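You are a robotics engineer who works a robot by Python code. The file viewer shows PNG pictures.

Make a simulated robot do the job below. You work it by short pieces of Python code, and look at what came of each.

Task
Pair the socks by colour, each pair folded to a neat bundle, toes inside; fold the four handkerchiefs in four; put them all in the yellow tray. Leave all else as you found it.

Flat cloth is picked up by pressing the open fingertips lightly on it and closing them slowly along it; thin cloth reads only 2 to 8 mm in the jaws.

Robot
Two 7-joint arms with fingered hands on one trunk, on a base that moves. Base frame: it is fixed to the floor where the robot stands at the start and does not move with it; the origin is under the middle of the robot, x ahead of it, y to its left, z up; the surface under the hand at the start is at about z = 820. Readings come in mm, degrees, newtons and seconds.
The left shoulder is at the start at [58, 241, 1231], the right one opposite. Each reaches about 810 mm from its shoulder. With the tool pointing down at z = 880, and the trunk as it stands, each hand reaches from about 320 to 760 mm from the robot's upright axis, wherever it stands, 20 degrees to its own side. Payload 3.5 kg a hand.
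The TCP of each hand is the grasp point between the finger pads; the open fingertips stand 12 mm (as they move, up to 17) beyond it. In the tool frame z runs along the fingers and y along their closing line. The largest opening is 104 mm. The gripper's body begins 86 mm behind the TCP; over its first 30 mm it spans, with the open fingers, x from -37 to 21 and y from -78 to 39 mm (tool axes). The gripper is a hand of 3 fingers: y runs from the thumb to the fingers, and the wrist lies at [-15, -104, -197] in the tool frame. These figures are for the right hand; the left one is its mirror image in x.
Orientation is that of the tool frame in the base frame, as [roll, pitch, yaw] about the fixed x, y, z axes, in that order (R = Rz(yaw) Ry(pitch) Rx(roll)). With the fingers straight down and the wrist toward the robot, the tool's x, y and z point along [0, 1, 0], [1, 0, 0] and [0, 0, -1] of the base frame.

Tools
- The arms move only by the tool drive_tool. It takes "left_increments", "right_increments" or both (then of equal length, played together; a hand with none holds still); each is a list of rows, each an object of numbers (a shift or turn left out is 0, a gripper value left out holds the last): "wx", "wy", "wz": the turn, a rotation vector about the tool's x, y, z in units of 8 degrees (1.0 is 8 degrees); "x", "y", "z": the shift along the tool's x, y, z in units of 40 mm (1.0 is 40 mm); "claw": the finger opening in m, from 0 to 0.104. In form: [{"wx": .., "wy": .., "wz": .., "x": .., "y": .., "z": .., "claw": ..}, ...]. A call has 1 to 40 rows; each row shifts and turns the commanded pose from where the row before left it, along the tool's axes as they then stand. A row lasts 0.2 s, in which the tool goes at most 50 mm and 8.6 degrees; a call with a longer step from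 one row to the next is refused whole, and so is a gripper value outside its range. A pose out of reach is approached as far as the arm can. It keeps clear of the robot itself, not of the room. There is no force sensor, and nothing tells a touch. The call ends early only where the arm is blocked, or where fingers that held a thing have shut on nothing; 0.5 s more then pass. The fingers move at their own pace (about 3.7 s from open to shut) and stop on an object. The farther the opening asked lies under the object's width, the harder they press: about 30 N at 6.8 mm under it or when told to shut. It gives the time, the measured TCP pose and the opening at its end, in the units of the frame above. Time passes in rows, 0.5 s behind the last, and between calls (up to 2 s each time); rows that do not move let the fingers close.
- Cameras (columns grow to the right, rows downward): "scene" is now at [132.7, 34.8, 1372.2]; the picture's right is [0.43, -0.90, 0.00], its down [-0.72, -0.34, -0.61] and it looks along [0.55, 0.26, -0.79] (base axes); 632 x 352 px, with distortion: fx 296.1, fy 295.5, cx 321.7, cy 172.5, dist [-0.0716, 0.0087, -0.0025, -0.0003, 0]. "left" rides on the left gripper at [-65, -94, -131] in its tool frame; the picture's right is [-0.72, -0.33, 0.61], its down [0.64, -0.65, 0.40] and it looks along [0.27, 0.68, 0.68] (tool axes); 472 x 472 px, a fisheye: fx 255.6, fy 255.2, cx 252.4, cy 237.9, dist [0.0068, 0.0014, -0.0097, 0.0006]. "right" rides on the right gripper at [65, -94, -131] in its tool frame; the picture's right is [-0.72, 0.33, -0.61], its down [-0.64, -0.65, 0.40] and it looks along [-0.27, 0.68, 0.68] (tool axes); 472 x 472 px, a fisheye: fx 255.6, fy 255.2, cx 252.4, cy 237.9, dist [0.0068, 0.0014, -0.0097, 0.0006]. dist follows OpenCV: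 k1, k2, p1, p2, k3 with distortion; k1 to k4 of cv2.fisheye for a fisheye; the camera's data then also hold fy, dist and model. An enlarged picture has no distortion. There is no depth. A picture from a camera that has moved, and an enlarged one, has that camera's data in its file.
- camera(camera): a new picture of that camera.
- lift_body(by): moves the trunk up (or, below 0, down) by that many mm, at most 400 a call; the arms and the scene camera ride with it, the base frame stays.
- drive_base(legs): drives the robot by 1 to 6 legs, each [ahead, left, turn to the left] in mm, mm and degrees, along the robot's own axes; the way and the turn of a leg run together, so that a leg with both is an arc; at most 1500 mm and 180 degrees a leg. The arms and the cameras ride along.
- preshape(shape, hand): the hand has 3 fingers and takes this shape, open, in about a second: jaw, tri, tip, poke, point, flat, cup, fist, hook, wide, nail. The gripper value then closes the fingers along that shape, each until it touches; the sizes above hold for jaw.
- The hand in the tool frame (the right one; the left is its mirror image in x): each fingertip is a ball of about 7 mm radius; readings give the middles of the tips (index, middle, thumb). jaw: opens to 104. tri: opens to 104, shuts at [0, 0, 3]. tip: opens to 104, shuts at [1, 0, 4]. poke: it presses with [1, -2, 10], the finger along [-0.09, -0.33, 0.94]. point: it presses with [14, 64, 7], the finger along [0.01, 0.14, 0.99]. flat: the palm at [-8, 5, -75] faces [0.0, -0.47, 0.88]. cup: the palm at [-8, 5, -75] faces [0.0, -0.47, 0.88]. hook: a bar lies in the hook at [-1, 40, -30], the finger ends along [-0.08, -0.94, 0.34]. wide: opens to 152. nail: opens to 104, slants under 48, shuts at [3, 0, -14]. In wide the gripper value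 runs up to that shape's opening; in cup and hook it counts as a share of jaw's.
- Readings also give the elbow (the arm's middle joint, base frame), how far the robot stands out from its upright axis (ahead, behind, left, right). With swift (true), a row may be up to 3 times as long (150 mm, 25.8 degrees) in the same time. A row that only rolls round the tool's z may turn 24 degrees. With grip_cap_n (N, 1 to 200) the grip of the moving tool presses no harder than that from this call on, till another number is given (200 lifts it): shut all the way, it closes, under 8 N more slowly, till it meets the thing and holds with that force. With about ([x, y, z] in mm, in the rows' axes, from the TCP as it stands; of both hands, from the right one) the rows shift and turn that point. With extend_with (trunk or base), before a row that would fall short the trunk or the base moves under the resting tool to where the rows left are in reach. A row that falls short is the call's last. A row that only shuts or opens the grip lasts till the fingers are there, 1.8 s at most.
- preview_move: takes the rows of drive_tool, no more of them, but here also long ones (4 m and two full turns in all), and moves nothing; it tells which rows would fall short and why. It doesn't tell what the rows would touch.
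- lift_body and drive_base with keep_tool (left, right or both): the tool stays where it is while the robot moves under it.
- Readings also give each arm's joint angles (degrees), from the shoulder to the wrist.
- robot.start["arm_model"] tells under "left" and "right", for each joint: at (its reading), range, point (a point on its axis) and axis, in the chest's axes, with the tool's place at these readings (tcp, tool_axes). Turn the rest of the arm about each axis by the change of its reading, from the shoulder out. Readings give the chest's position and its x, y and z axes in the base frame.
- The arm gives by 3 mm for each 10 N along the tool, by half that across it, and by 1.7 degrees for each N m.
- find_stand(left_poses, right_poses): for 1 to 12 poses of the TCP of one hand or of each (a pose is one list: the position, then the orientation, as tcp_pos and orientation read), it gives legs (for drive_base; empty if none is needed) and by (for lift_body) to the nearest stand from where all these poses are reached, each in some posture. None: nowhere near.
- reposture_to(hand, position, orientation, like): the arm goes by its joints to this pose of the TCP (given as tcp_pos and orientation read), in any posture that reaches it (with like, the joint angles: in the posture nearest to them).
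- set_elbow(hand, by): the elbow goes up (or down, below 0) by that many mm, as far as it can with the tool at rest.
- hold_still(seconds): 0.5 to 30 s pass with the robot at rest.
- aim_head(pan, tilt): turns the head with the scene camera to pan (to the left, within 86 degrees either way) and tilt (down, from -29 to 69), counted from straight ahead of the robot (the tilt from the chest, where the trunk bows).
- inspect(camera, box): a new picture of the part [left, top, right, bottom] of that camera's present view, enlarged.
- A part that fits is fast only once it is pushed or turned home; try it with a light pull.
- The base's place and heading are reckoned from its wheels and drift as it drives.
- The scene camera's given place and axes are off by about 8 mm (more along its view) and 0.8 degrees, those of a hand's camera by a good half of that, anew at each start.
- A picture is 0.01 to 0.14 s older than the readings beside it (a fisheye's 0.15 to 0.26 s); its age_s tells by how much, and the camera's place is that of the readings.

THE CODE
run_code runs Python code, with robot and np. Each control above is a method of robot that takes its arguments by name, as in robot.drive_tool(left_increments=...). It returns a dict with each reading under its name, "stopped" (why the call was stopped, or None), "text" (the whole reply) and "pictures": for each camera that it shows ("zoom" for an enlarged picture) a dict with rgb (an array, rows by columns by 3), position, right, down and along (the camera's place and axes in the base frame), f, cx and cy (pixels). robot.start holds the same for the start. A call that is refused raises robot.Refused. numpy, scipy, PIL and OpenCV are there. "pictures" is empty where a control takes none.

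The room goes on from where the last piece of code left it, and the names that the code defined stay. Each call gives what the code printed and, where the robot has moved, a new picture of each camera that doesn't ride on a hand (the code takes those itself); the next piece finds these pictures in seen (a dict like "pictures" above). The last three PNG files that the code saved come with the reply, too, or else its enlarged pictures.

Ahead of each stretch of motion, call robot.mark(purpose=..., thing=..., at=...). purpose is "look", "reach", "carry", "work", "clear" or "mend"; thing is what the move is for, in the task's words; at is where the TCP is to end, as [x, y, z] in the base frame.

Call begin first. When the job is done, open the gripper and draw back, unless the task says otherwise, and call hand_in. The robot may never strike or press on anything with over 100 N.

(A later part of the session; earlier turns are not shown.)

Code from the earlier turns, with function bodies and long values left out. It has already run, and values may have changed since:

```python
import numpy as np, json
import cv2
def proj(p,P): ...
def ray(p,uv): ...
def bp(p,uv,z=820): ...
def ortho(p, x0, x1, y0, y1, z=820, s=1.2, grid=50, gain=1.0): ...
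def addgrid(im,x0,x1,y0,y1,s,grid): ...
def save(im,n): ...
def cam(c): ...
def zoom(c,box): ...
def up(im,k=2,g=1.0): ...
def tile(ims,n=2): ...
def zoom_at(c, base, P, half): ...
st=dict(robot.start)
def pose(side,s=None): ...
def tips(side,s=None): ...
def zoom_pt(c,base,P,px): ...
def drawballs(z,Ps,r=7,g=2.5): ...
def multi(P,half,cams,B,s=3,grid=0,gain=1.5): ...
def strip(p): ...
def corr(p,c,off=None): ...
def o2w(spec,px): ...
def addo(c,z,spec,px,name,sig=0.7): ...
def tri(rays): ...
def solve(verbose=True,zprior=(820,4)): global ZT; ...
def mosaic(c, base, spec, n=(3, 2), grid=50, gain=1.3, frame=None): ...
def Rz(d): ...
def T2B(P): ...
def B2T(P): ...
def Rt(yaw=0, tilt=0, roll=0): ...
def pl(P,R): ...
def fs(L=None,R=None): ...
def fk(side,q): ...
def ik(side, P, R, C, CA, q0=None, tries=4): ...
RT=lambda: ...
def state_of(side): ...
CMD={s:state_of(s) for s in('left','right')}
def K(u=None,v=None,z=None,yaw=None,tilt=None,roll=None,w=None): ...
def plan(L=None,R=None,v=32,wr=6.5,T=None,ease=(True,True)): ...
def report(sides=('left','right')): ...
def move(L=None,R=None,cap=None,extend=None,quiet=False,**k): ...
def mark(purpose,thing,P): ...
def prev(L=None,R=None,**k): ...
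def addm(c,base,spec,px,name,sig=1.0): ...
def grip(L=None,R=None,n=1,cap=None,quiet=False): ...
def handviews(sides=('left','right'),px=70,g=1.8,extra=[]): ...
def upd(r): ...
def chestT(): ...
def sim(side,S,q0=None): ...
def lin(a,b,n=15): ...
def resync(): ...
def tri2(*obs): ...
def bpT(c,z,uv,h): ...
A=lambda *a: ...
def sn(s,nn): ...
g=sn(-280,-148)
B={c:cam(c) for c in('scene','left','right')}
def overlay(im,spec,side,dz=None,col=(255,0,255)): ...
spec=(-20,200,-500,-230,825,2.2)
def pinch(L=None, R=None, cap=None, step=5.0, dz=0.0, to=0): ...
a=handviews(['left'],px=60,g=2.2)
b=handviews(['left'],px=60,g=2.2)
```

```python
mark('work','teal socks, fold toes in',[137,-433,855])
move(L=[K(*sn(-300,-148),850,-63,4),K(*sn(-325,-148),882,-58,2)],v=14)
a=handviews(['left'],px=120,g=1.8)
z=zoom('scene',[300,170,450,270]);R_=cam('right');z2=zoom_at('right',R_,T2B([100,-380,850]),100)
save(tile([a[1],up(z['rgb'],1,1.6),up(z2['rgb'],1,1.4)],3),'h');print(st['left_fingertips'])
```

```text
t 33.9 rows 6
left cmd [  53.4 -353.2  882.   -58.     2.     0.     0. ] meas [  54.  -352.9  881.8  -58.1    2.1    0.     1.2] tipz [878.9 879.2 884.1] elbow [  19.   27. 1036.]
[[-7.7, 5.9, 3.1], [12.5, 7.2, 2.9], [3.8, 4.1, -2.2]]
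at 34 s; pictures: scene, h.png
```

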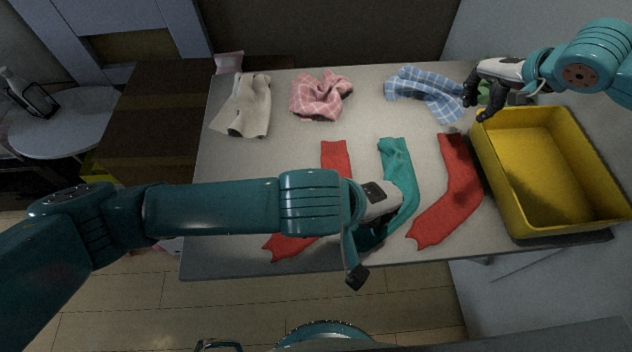

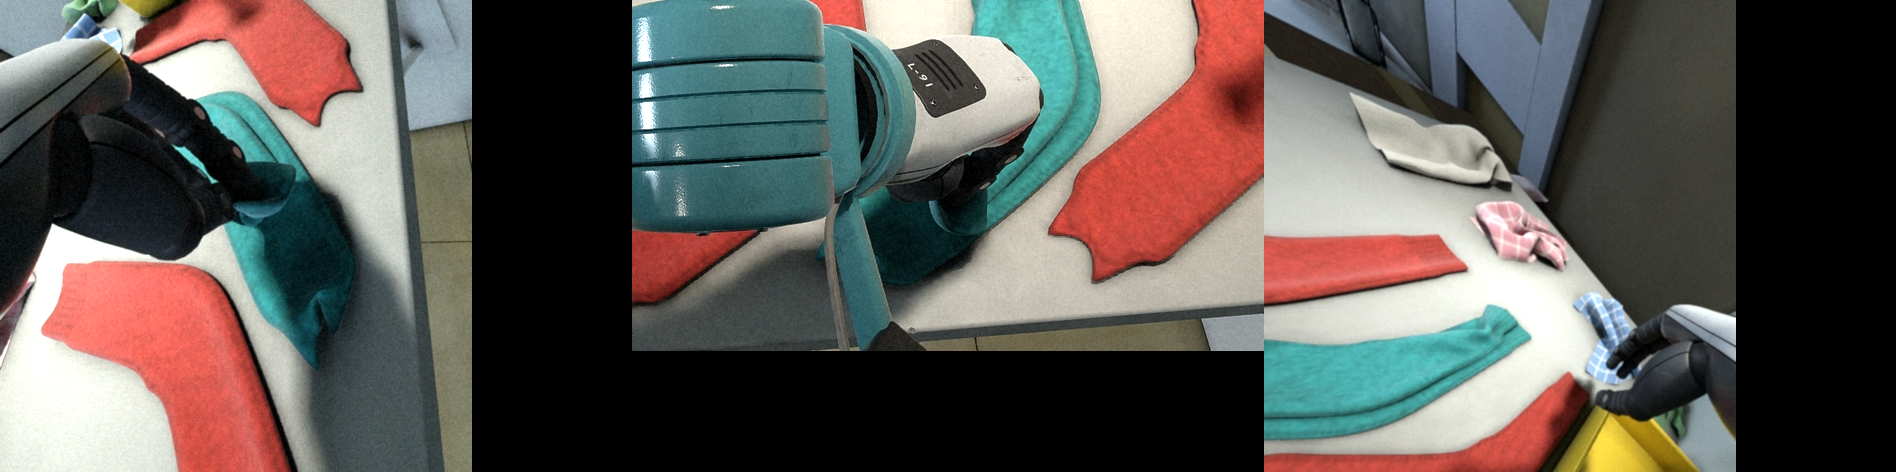

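```python
move(L=[K(92,-392,900,-50,-3),K(133,-422,880,-45,-8),K(151,-435,852,-45,-12)],v=20)
a=handviews(['left'],px=120,g=1.6)
z=zoom('scene',[330,140,470,260]);R_=cam('right');z2=zoom_at('right',R_,T2B([140,-420,850]),80)
save(tile([a[1],up(z['rgb'],1,1.6),up(z2['rgb'],1,1.4)],3),'h');print(st['left_fingertips'])
```

```text
t 36.2 rows 9
left cmd [ 151. -435.  852.  -45.  -12.    0.    0.] meas [ 150.9 -434.4  851.6  -45.3  -12.1    0.1    1.2] tipz [847.3 847.3 852.9] elbow [  36. -115. 1092.]
[[-7.7, 5.9, 3.1], [12.5, 7.2, 2.9], [3.8, 4.1, -2.2]]
at 36 s; pictures: scene, h.png
```

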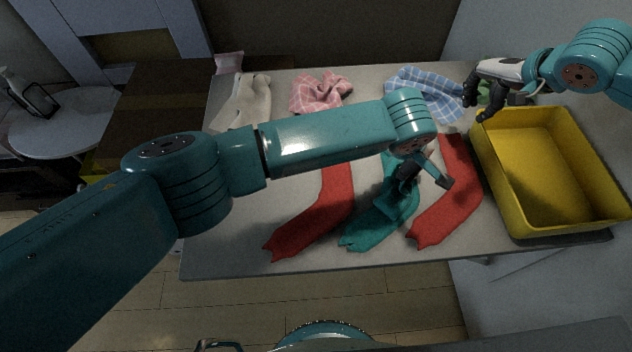

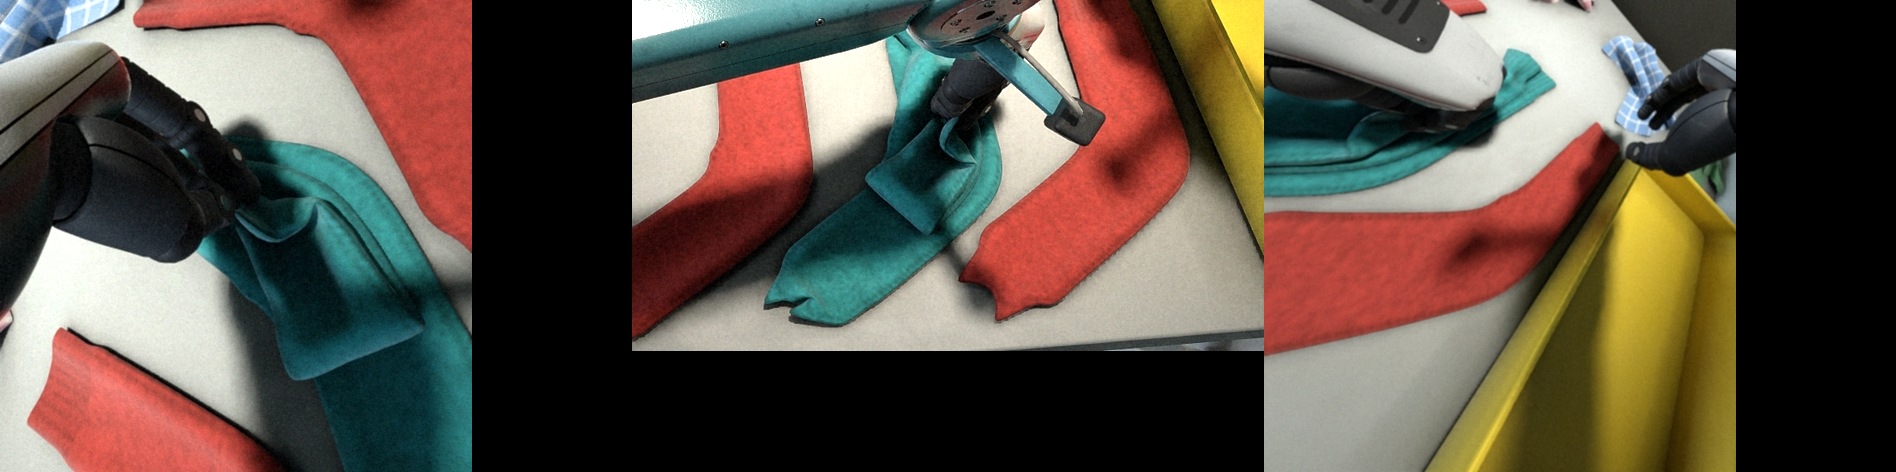

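```python
move(L=[K(153,-437,842)],v=10,quiet=True)
grip(L=26,quiet=True)
mark('reach','teal socks, lower toe',[*sn(-285,-136),831])
move(L=[K(155,-439,880,-45,-8),K(100,-370,905,-58,0),K(*sn(-287,-137),866,-63,0,0)],v=24)
B={c:cam(c) for c in('scene','left','right')}
spec=(-20,300,-500,-230,825,2.0)
save(np.hstack([overlay(mosaic(c,B[c],spec,n=(2,2),frame=T2B,gain=1.6),spec,'left') for c in('scene','left')]),'o')
z2=zoom_at('right',B['right'],T2B([140,-420,850]),60);save(up(z2['rgb'],1.5,1.4),'h')
```

```text
t 41.4 rows 11
left cmd [  41.9 -315.3  866.   -63.     0.     0.    26. ] meas [  42.8 -314.4  865.6  -63.    -0.1    0.2   26. ] tipz [861.1 860.4 862.3] elbow [  33.   63. 1065.]
at 41 s; pictures: scene, o.png, h.png
```

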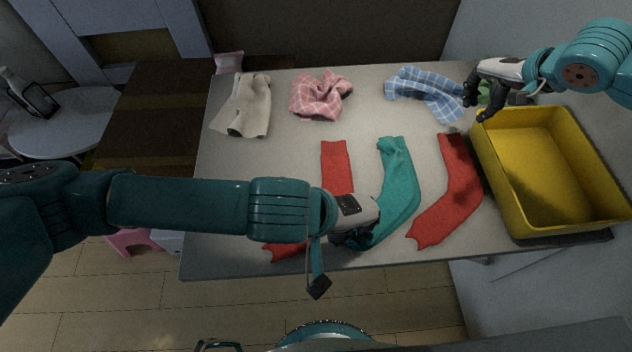

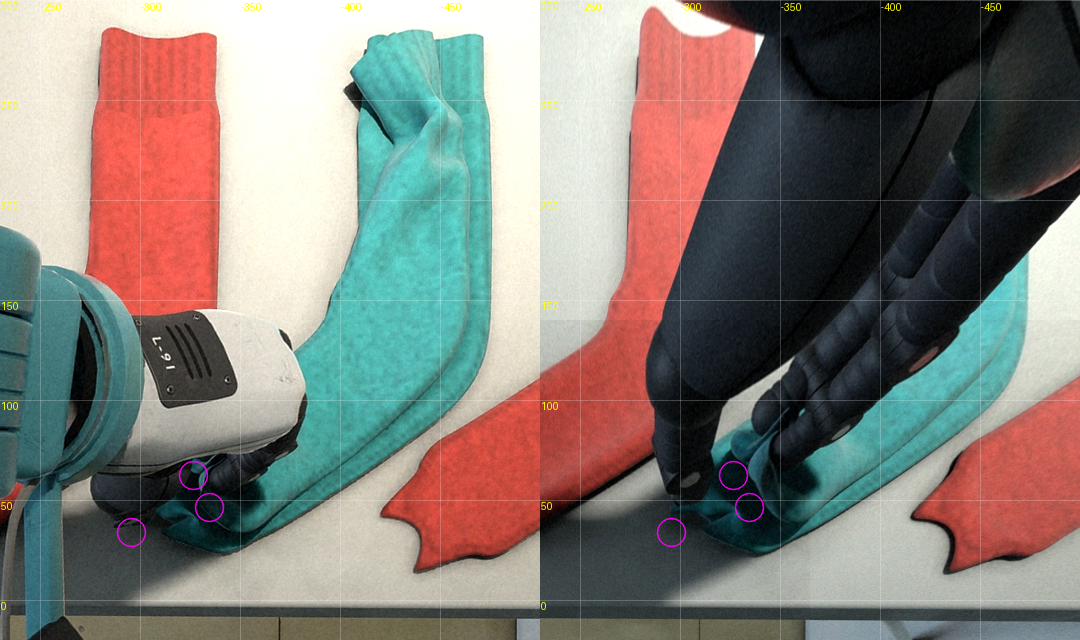

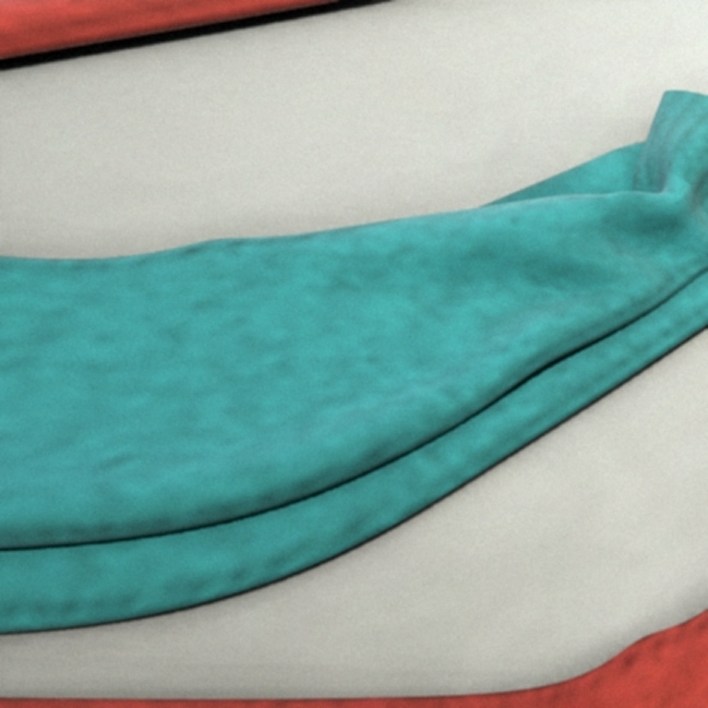

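```python
a=handviews(['left'],px=50,g=2.6)
z=zoom_pt('scene',B['scene'],pose('left')[0],29)
save(tile([a[1],up(z['rgb'],1,2.2)],2),'h');print(st['left_fingertips'])
```

```text
[[-6.0, 19.5, 4.4], [11.7, 19.9, 5.2], [0.7, -20.8, 3.3]]
at 41 s; pictures: h.png
```

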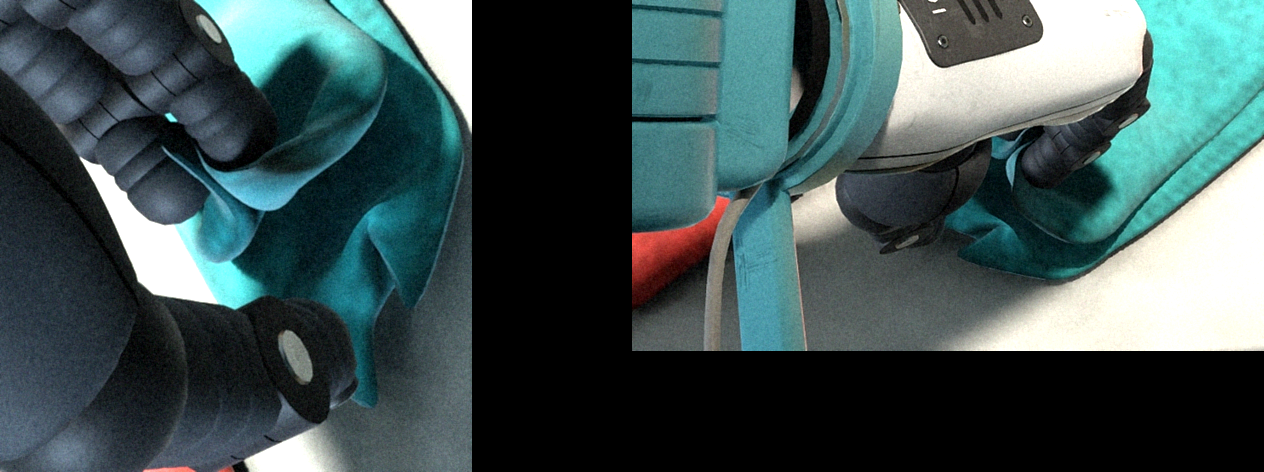

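```python
mark('mend','teal sock, toe stuck in fingers',CMD['left'])
r=upd(robot.preshape(shape='tip',hand='left'));print(st['left_width'],st['left_fingertips']);CMD['left'][6]=st['left_width']
a=handviews(['left'],px=90,g=2.2)
z=zoom_pt('scene',cam('scene'),pose('left')[0],45)
save(tile([a[0],a[1],up(z['rgb'],1,2.2)],3),'h')
```

```text
92.8 [[-0.2, 58.5, 2.7], [9.5, -4.0, -43.1], [0.8, -58.0, 1.3]]
at 44 s; pictures: scene, h.png
```

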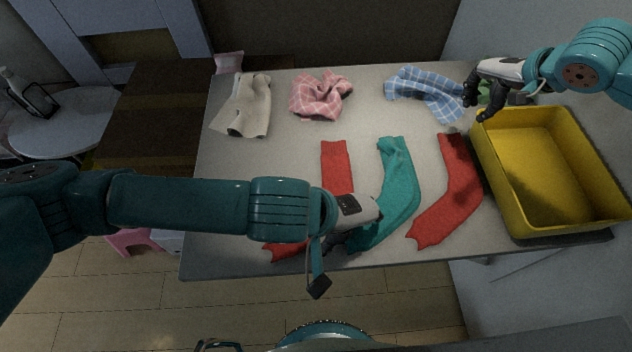

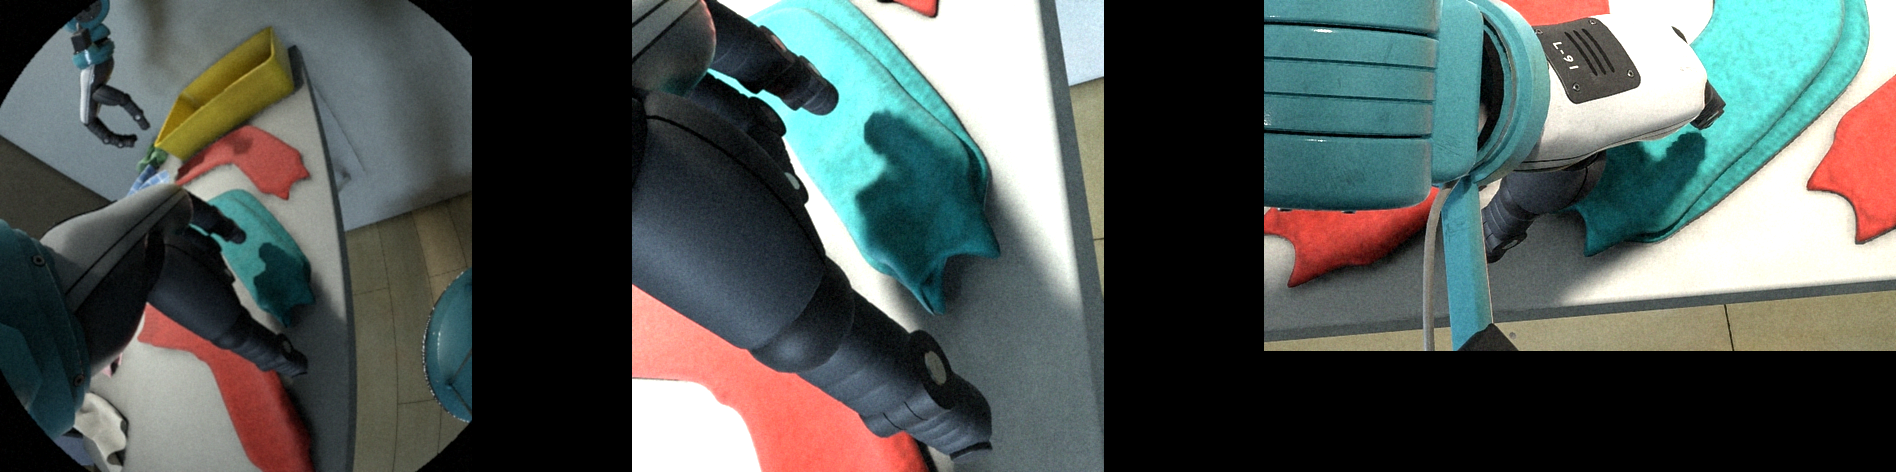

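```python
B={c:cam(c) for c in('scene','left')}
spec=(-20,130,-400,-250,825,4.0)
save(np.hstack([mosaic(c,B[c],spec,n=(1,1),frame=T2B,gain=2.2,grid=10) for c in('scene','left')]),'o')
```

```text
at 47 s; pictures: o.png
```

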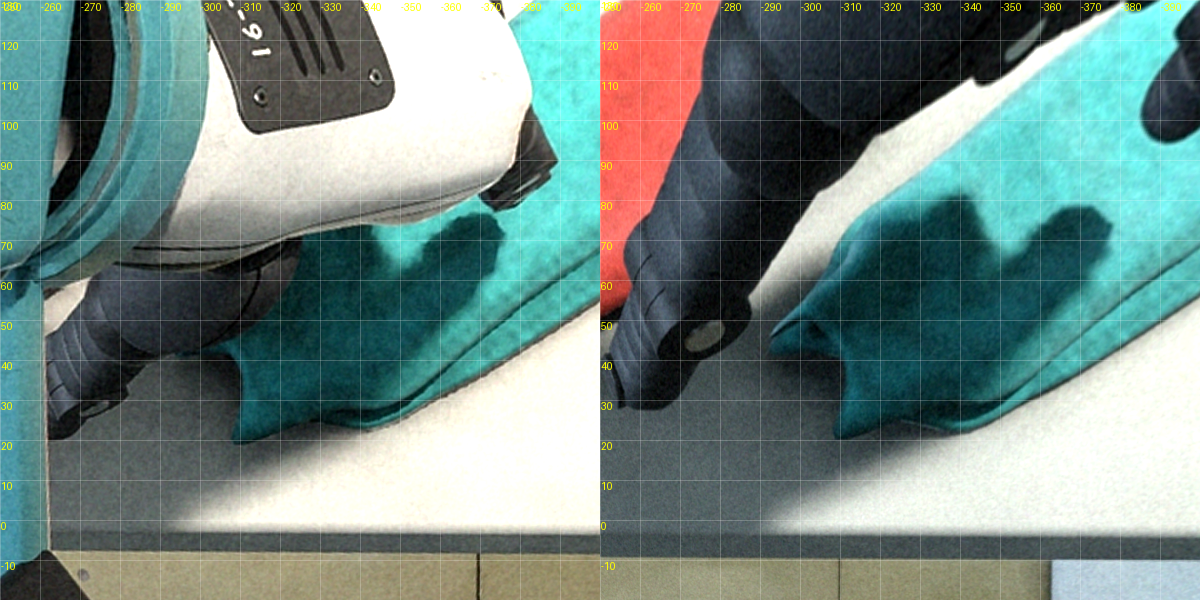

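```python
mark('reach','teal socks, toes',[52,-328,831])
move(L=[K(48,-323,852,-61,2,0,38),K(52.5,-328.5,842),K(z=831.5)],T=[5,3,3])
a=handviews(['left'],px=60,g=2.6);print(st['left_fingertips'])
pinch(L=0.6,dz=-1,cap=12)
b=handviews(['left'],px=60,g=2.6)
print(st['left_fingertips'])
mark('work','teal socks, fold toes in',[140,-428,850])
move(L=[K(62,-346,850,-60,2),K(72,-361,875,-57,1)],v=13)
c=handviews(['left'],px=110,g=2)
z=zoom('scene',[320,180,440,270])
save(tile([a[1],b[1],c[1],up(z['rgb'],1,1.8)],2),'h');print(st['left_fingertips'])
```

```text
t 49.8 rows 11
left cmd [  52.5 -328.5  831.5  -61.     2.     0.    38. ] meas [  53.  -329.   833.4  -61.     2.1   -0.2   38. ] tipz [831.1 880.7 828.6] elbow [  23.   55. 1048.]
[[-0.1, 24.1, 3.2], [9.0, -3.7, -47.5], [0.2, -26.5, 3.8]]
t 52.0
left cmd [  58.  -338.5  830.5  -61.     2.     0.     0. ] meas [  58.1 -337.9  832.1  -60.9    1.9   -0.3   13. ] tipz [829.9 890.9 829.2] elbow [  25.   46. 1048.]
[[-0.5, 6.7, 2.4], [8.5, -1.5, -58.9], [0.1, -11.0, 2.5]]
t 53.7 rows 6
left cmd [  72. -361.  875.  -57.    1.    0.    0.] meas [  72.6 -360.5  875.   -57.3    1.1   -0.2   12.4] tipz [873.  933.8 872.8] elbow [  43.   18. 1066.]
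[[-1.8, 7.6, 2.2], [8.5, -1.5, -58.9], [0.4, -10.3, 2.0]]
at 54 s; pictures: scene, h.png
```

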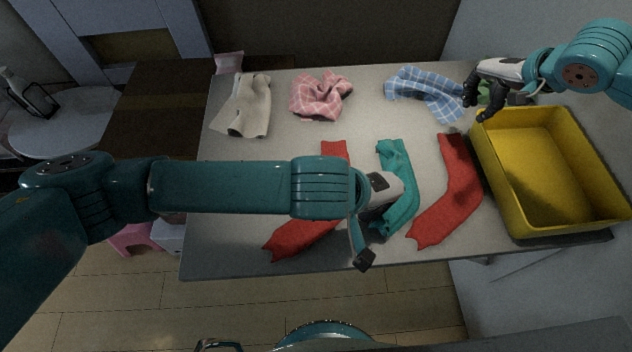

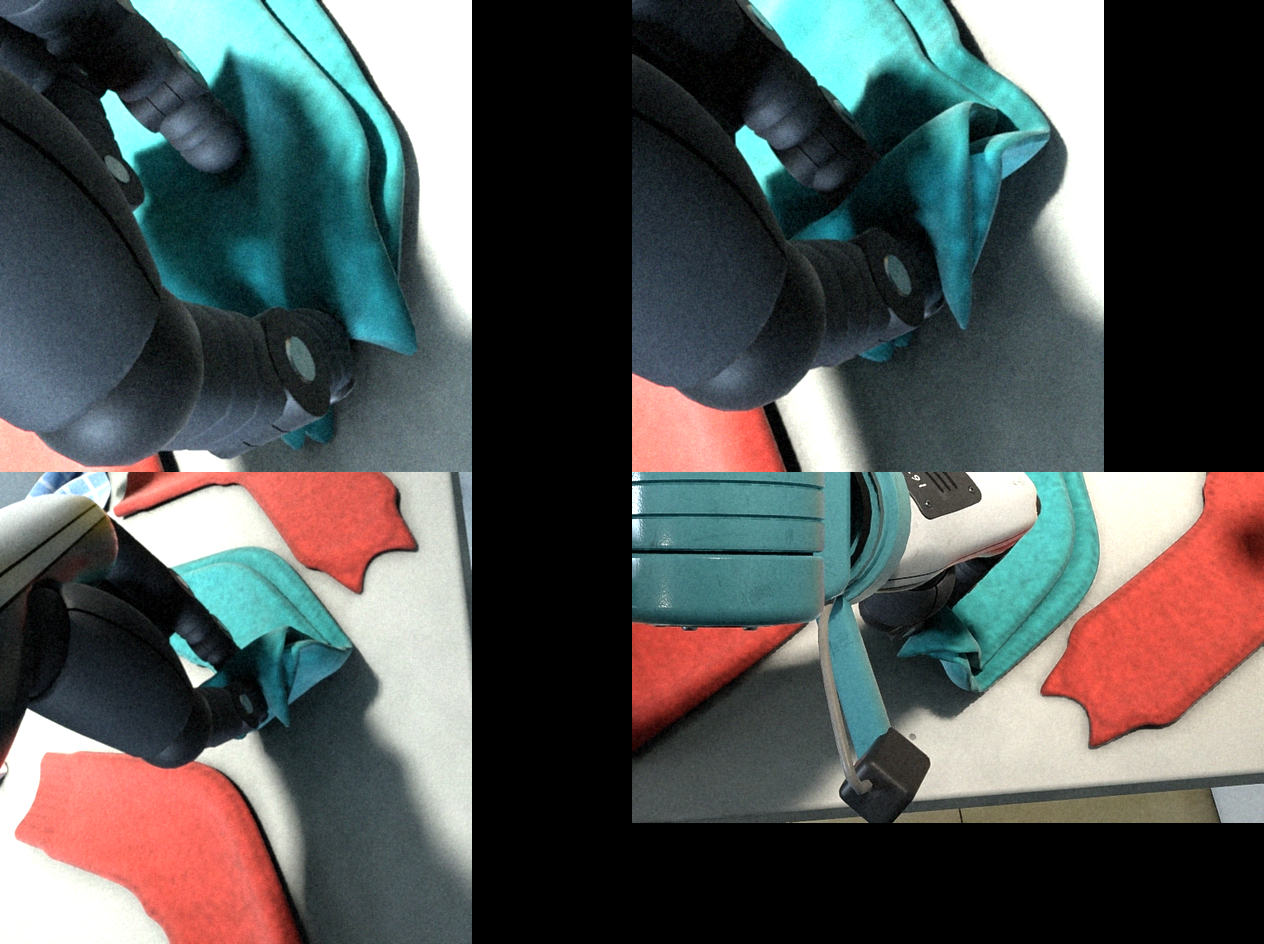

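```python
B={c:cam(c) for c in('scene','right')}
spec=(0,320,-520,-280,825,2.0)
save(np.hstack([overlay(mosaic(c,B[c],spec,n=(1,2),frame=T2B,gain=1.5,grid=20),spec,'left') for c in B]),'o')
```

```text
at 54 s; pictures: o.png
```

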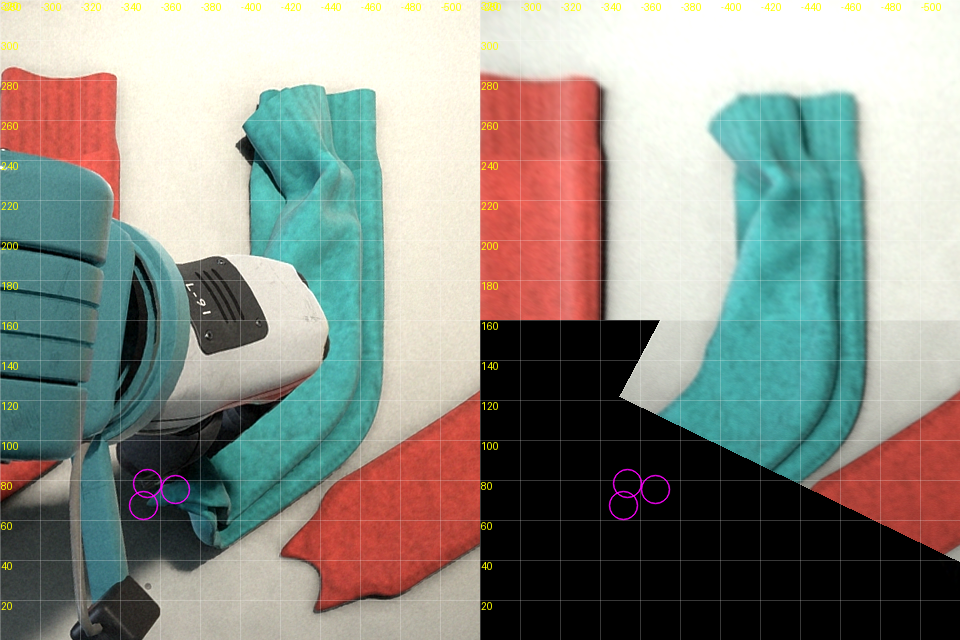

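```python
move(L=[K(92,-386,877,-52,-4),K(114,-408,867,-46,-10),K(126,-418,850,-44,-14)],v=14)
a=handviews(['left'],px=100,g=2)
z=zoom('scene',[350,150,460,250]);R_=cam('right');z2=zoom_at('right',R_,T2B([140,-420,850]),70)
grip(L=30)
b=handviews(['left'],px=100,g=2);z3=zoom('scene',[350,150,460,250]);z4=zoom_at('right',R_,T2B([140,-420,850]),70)
save(tile([a[1],up(z['rgb'],1,1.6),up(z2['rgb'],1,1.4),b[1],up(z3['rgb'],1,1.6),up(z4['rgb'],1,1.4)],3),'h');print(st['left_fingertips'])
```

```text
t 55.8 rows 8
left cmd [ 126. -418.  850.  -44.  -14.    0.    0.] meas [ 126.3 -417.1  849.2  -44.   -14.    -0.    10. ] tipz [844.7 906.7 850.1] elbow [  39.  -96. 1083.]
t 57.0
left cmd [ 126. -418.  850.  -44.  -14.    0.   30.] meas [ 126.  -417.4  849.1  -44.   -14.    -0.    28.8] tipz [840.5 895.2 851.9] elbow [  39.  -96. 1083.]
[[-0.1, 22.0, 3.4], [8.5, -3.8, -46.6], [-0.4, -23.1, 2.9]]
at 57 s; pictures: scene, h.png
```

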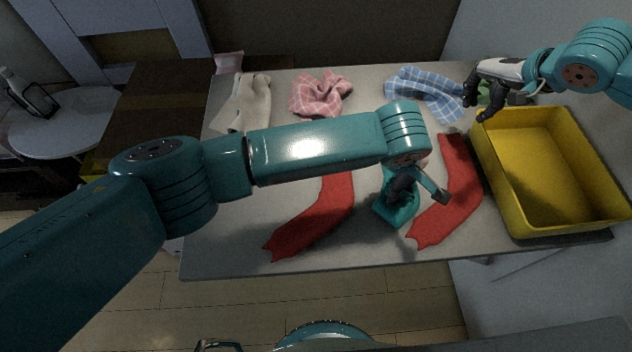

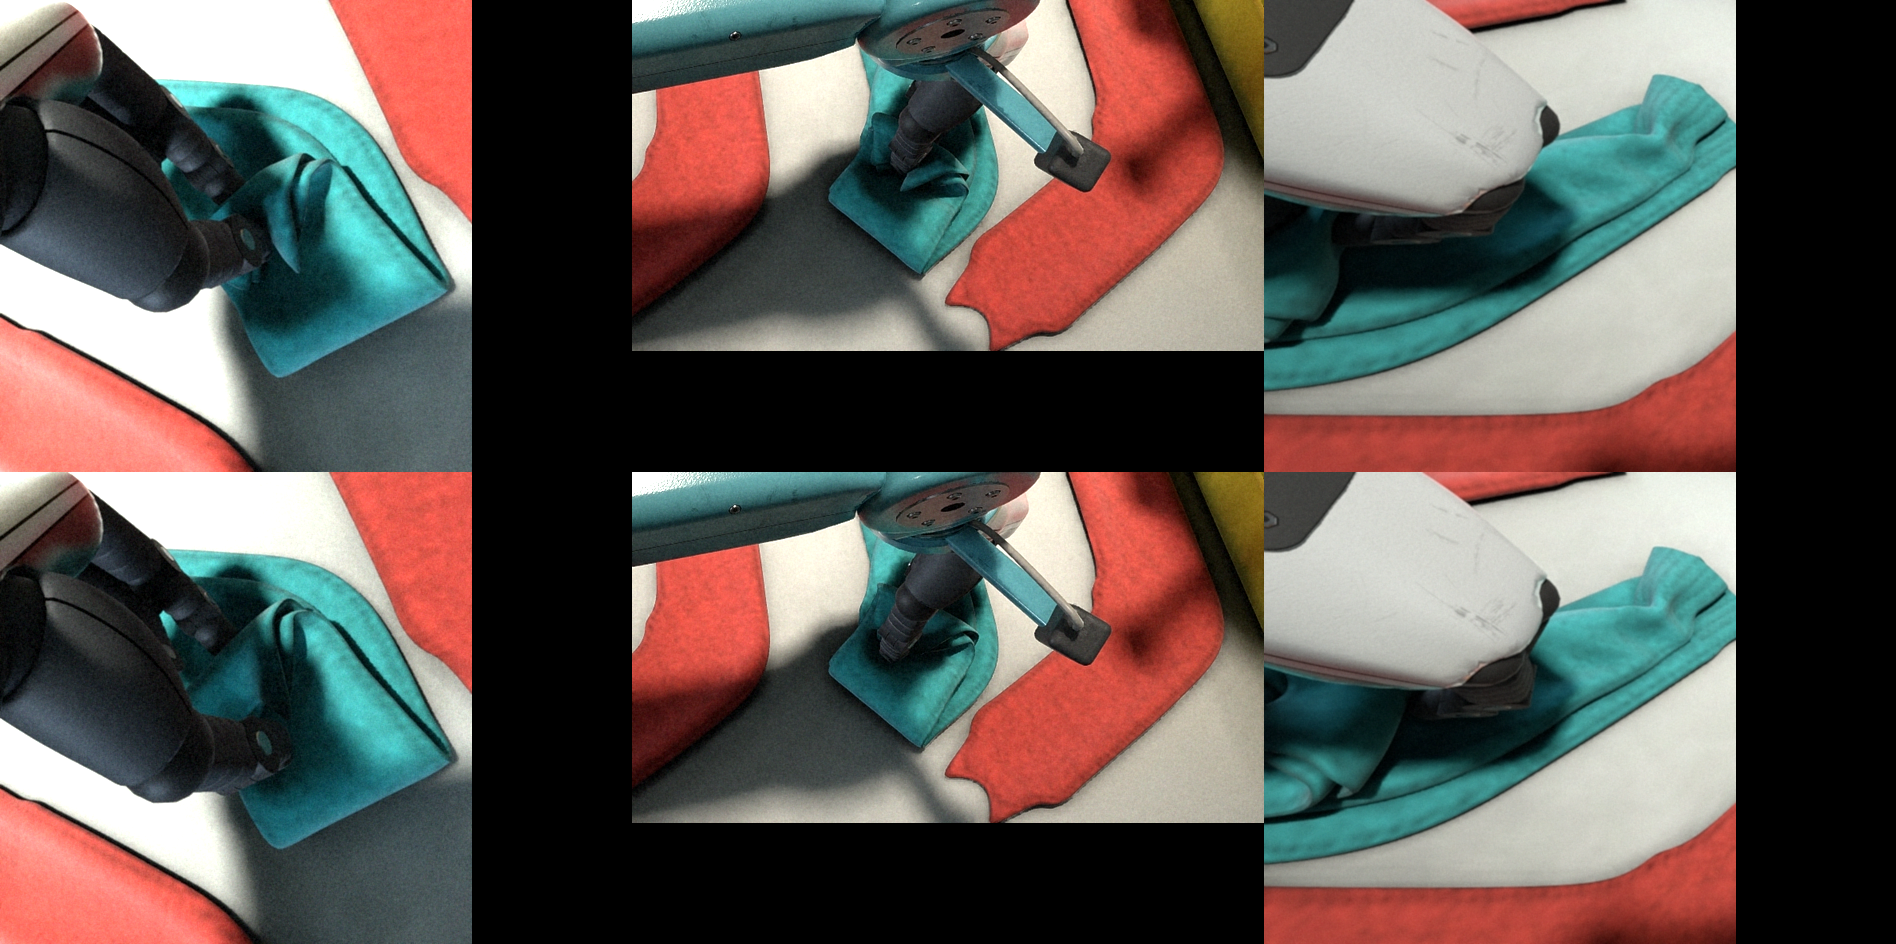

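```python
mark('clear','teal socks',[130,-230,930])
move(L=[K(134,-426,866,-44,-14),K(138,-420,905,-46,-8),K(130,-230,935,-55,0)],v=[10,22,34],quiet=True)
mark('reach','teal socks, cuffs',[255,-437,832])
r=upd(robot.preshape(shape='tip',hand='right'));CMD['right'][6]=st['right_width'];print(st['stands out'])
move(R=[K(262,-445,895,8,0,0,38)],v=22)
B={c:cam(c) for c in('scene','left','right')}
spec=(20,320,-520,-320,828,2.4)
save(np.hstack([overlay(mosaic(c,B[c],spec,n=(1,2),frame=T2B,gain=1.4,grid=20),spec,'right') for c in B]),'o')
```

```text
[580.0, 240.0, 450.0, 580.0]
t 62.6 rows 8
right cmd [ 262. -445.  895.    8.    0.    0.   38.] meas [ 262.3 -444.6  894.6    8.2   -0.     0.1   36.2] tipz [890.3 941.4 891.4] elbow [ -19. -689. 1108.]
at 63 s; pictures: scene, o.png
```

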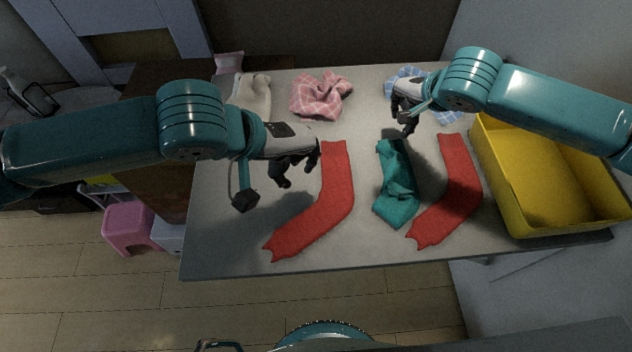

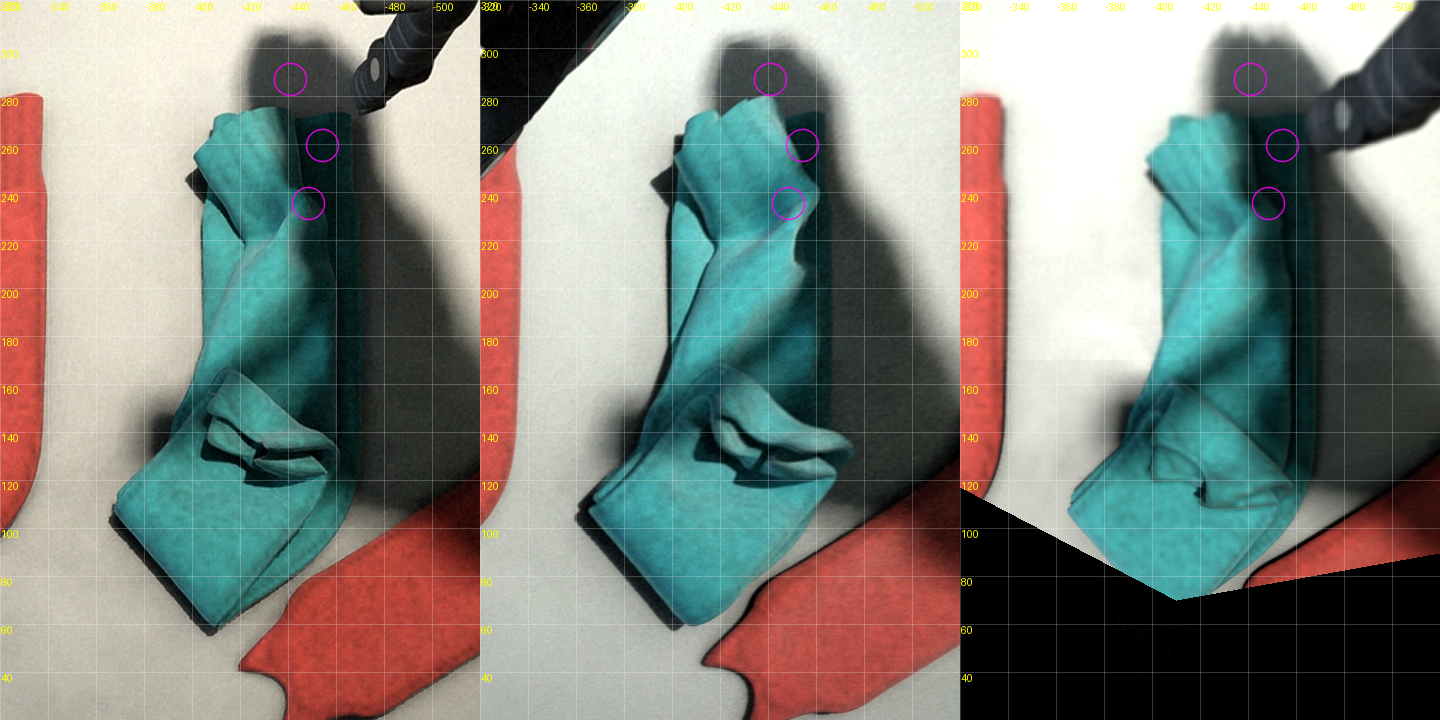

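```python
move(R=[K(258,-431,858,0,-3,0,31),K(257,-429,831.5)],v=[14,10])
a=handviews(['right'],px=60,g=2);print(st['right_fingertips'])
pinch(R=-0.8,dz=-1,cap=12)
b=handviews(['right'],px=60,g=2)
print(st['right_fingertips'])
mark('work','teal socks, fold cuffs over',[125,-404,870])
move(R=[K(230,-429,846,-2,0),K(208,-428,870,-8,3)],v=13)
c=handviews(['right'],px=110,g=1.6)
L_=cam('left');z=zoom_at('left',L_,T2B([210,-430,850]),70)
save(tile([a[1],b[1],c[1],up(z['rgb'],1,1.4)],2),'h');print(st['right_fingertips'])
```

```text
t 64.5 rows 7
right cmd [ 257.  -429.   831.5    0.    -3.     0.    31. ] meas [ 258.  -428.4  833.8    0.2   -2.9    0.    31.4] tipz [828.8 880.8 831.3] elbow [ -12. -658. 1078.]
[[-0.4, 22.1, 3.9], [-9.2, -4.4, -46.8], [-1.3, -22.5, 3.6]]
t 66.7
right cmd [ 244.6 -429.   830.5    0.    -3.     0.     0. ] meas [ 246.  -427.6  835.     0.2   -2.8    0.1    0. ] tipz [831.  883.9 832. ] elbow [ -17. -663. 1077.]
[[2.0, 5.6, 3.7], [-9.0, -4.2, -48.8], [-1.2, -9.4, 3.5]]
t 68.5 rows 6
right cmd [ 208. -428.  870.   -8.    3.    0.    0.] meas [ 207.9 -427.9  870.2   -8.     3.2    0.2    0. ] tipz [866.8 928.1 867.1] elbow [ -32. -678. 1076.]
[[2.0, 5.6, 3.7], [-9.6, -3.3, -58.2], [-0.8, -10.5, 2.5]]
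at 69 s; pictures: scene, h.png
```

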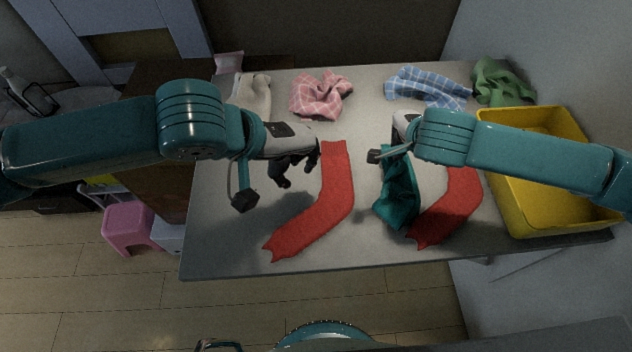

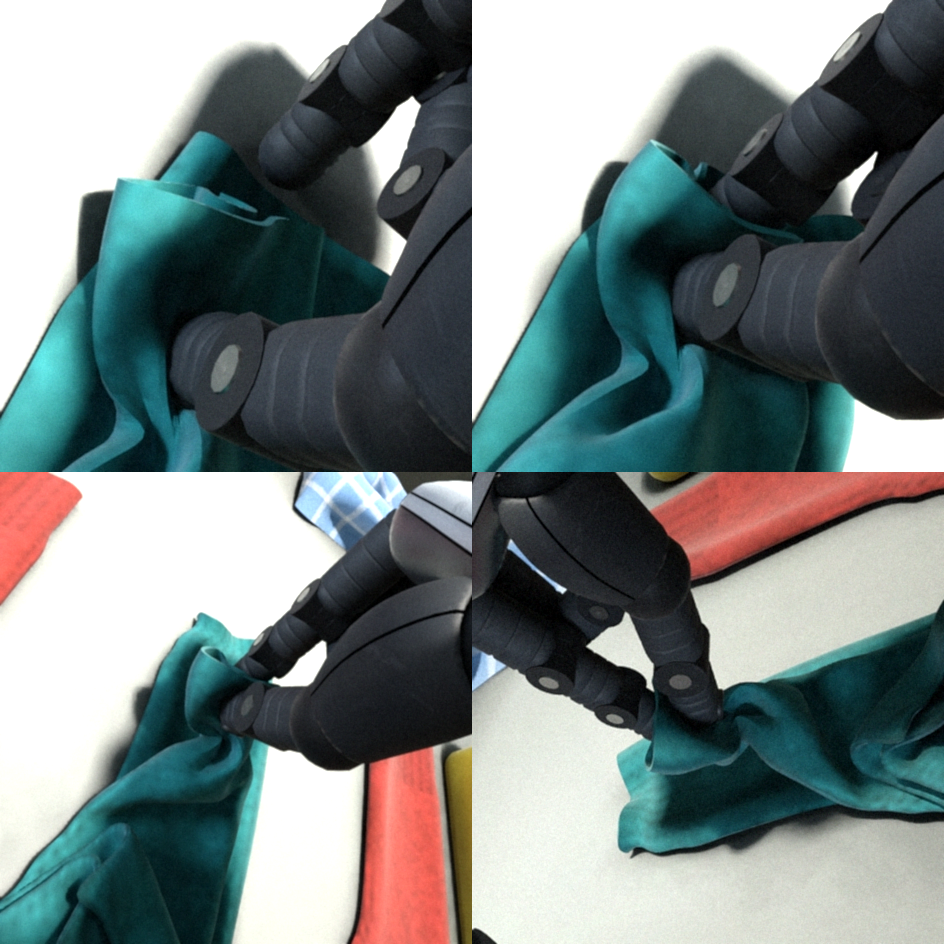

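```python
B={c:cam(c) for c in('scene','left','right')}
spec=(20,320,-520,-320,828,2.4)
save(np.hstack([overlay(mosaic(c,B[c],spec,n=(1,2),frame=T2B,gain=1.6,grid=20),spec,'right') for c in B]),'o')
```

```text
at 69 s; pictures: o.png
```

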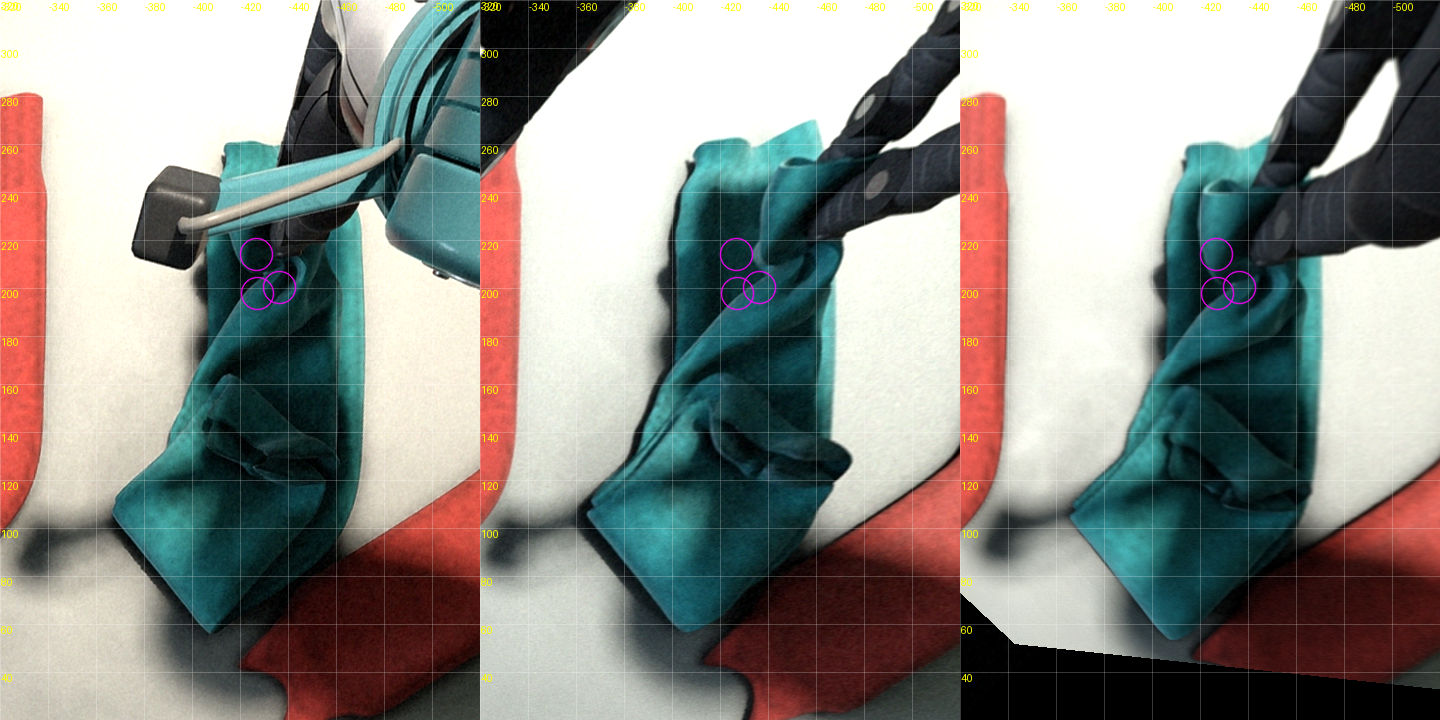

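```python
move(R=[K(180,-430,892,-14,8),K(145,-423,892,-22,14),K(115,-409,864,-28,22)],v=17)
a=handviews(['right'],px=110,g=1.8)
z=zoom('scene',[350,150,460,250]);L_=cam('left');z2=zoom_at('left',L_,T2B([140,-420,850]),70)
save(tile([a[1],up(z['rgb'],1,1.8),up(z2['rgb'],1,1.6)],3),'h')
```

```text
t 70.8 rows 9
right cmd [ 115. -409.  864.  -28.   22.    0.    0.] meas [ 114.9 -408.6  863.7  -28.1   22.1   -0.     0. ] tipz [860.7 916.4 857.4] elbow [ -75. -619.  993.]
at 71 s; pictures: scene, h.png
```

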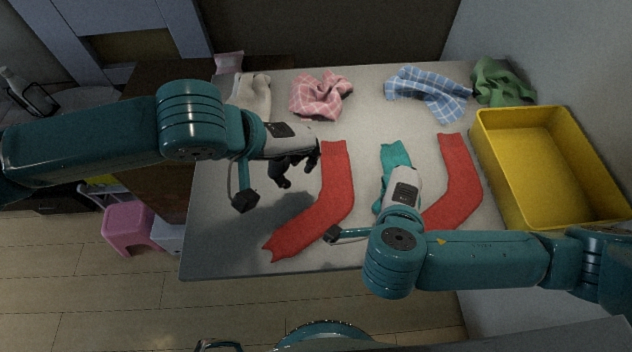

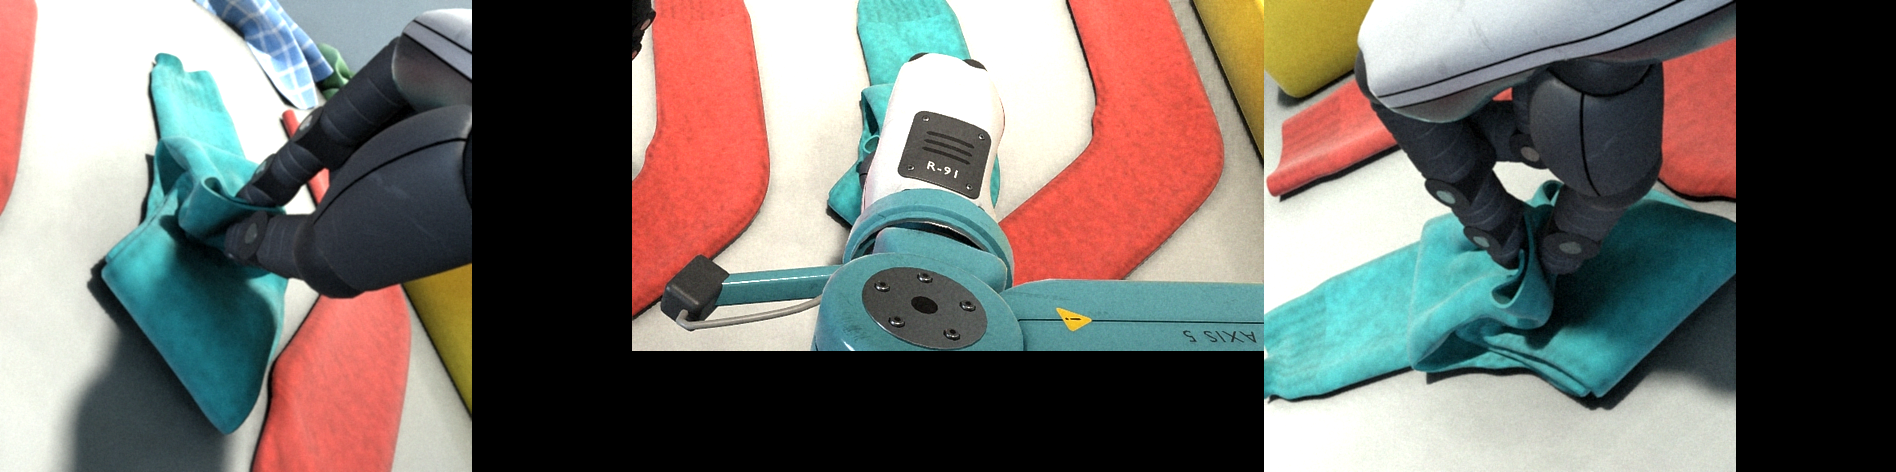

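```python
move(R=[K(102,-402,852,-28,24)],v=10,quiet=True)
grip(R=24,quiet=True)
mark('reach','teal socks, lower cuff',[245,-437,832])
move(R=[K(88,-394,872,-28,22),K(110,-405,910,-22,14),K(200,-430,912,-6,4,0,22),K(246,-437,885,0,0)],v=[10,20,30,20])
B={c:cam(c) for c in('scene','left','right')}
spec=(20,320,-520,-320,828,2.4)
save(np.hstack([overlay(mosaic(c,B[c],spec,n=(1,2),frame=T2B,gain=1.6,grid=20),spec,'right') for c in B]),'o')
```

```text
t 76.2 rows 13
right cmd [ 246. -437.  885.    0.    0.    0.   22.] meas [ 245.8 -436.9  885.7   -0.1    0.1   -0.1   22.4] tipz [880.5 933.5 882.2] elbow [ -60. -633. 1011.]
at 76 s; pictures: scene, o.png
```

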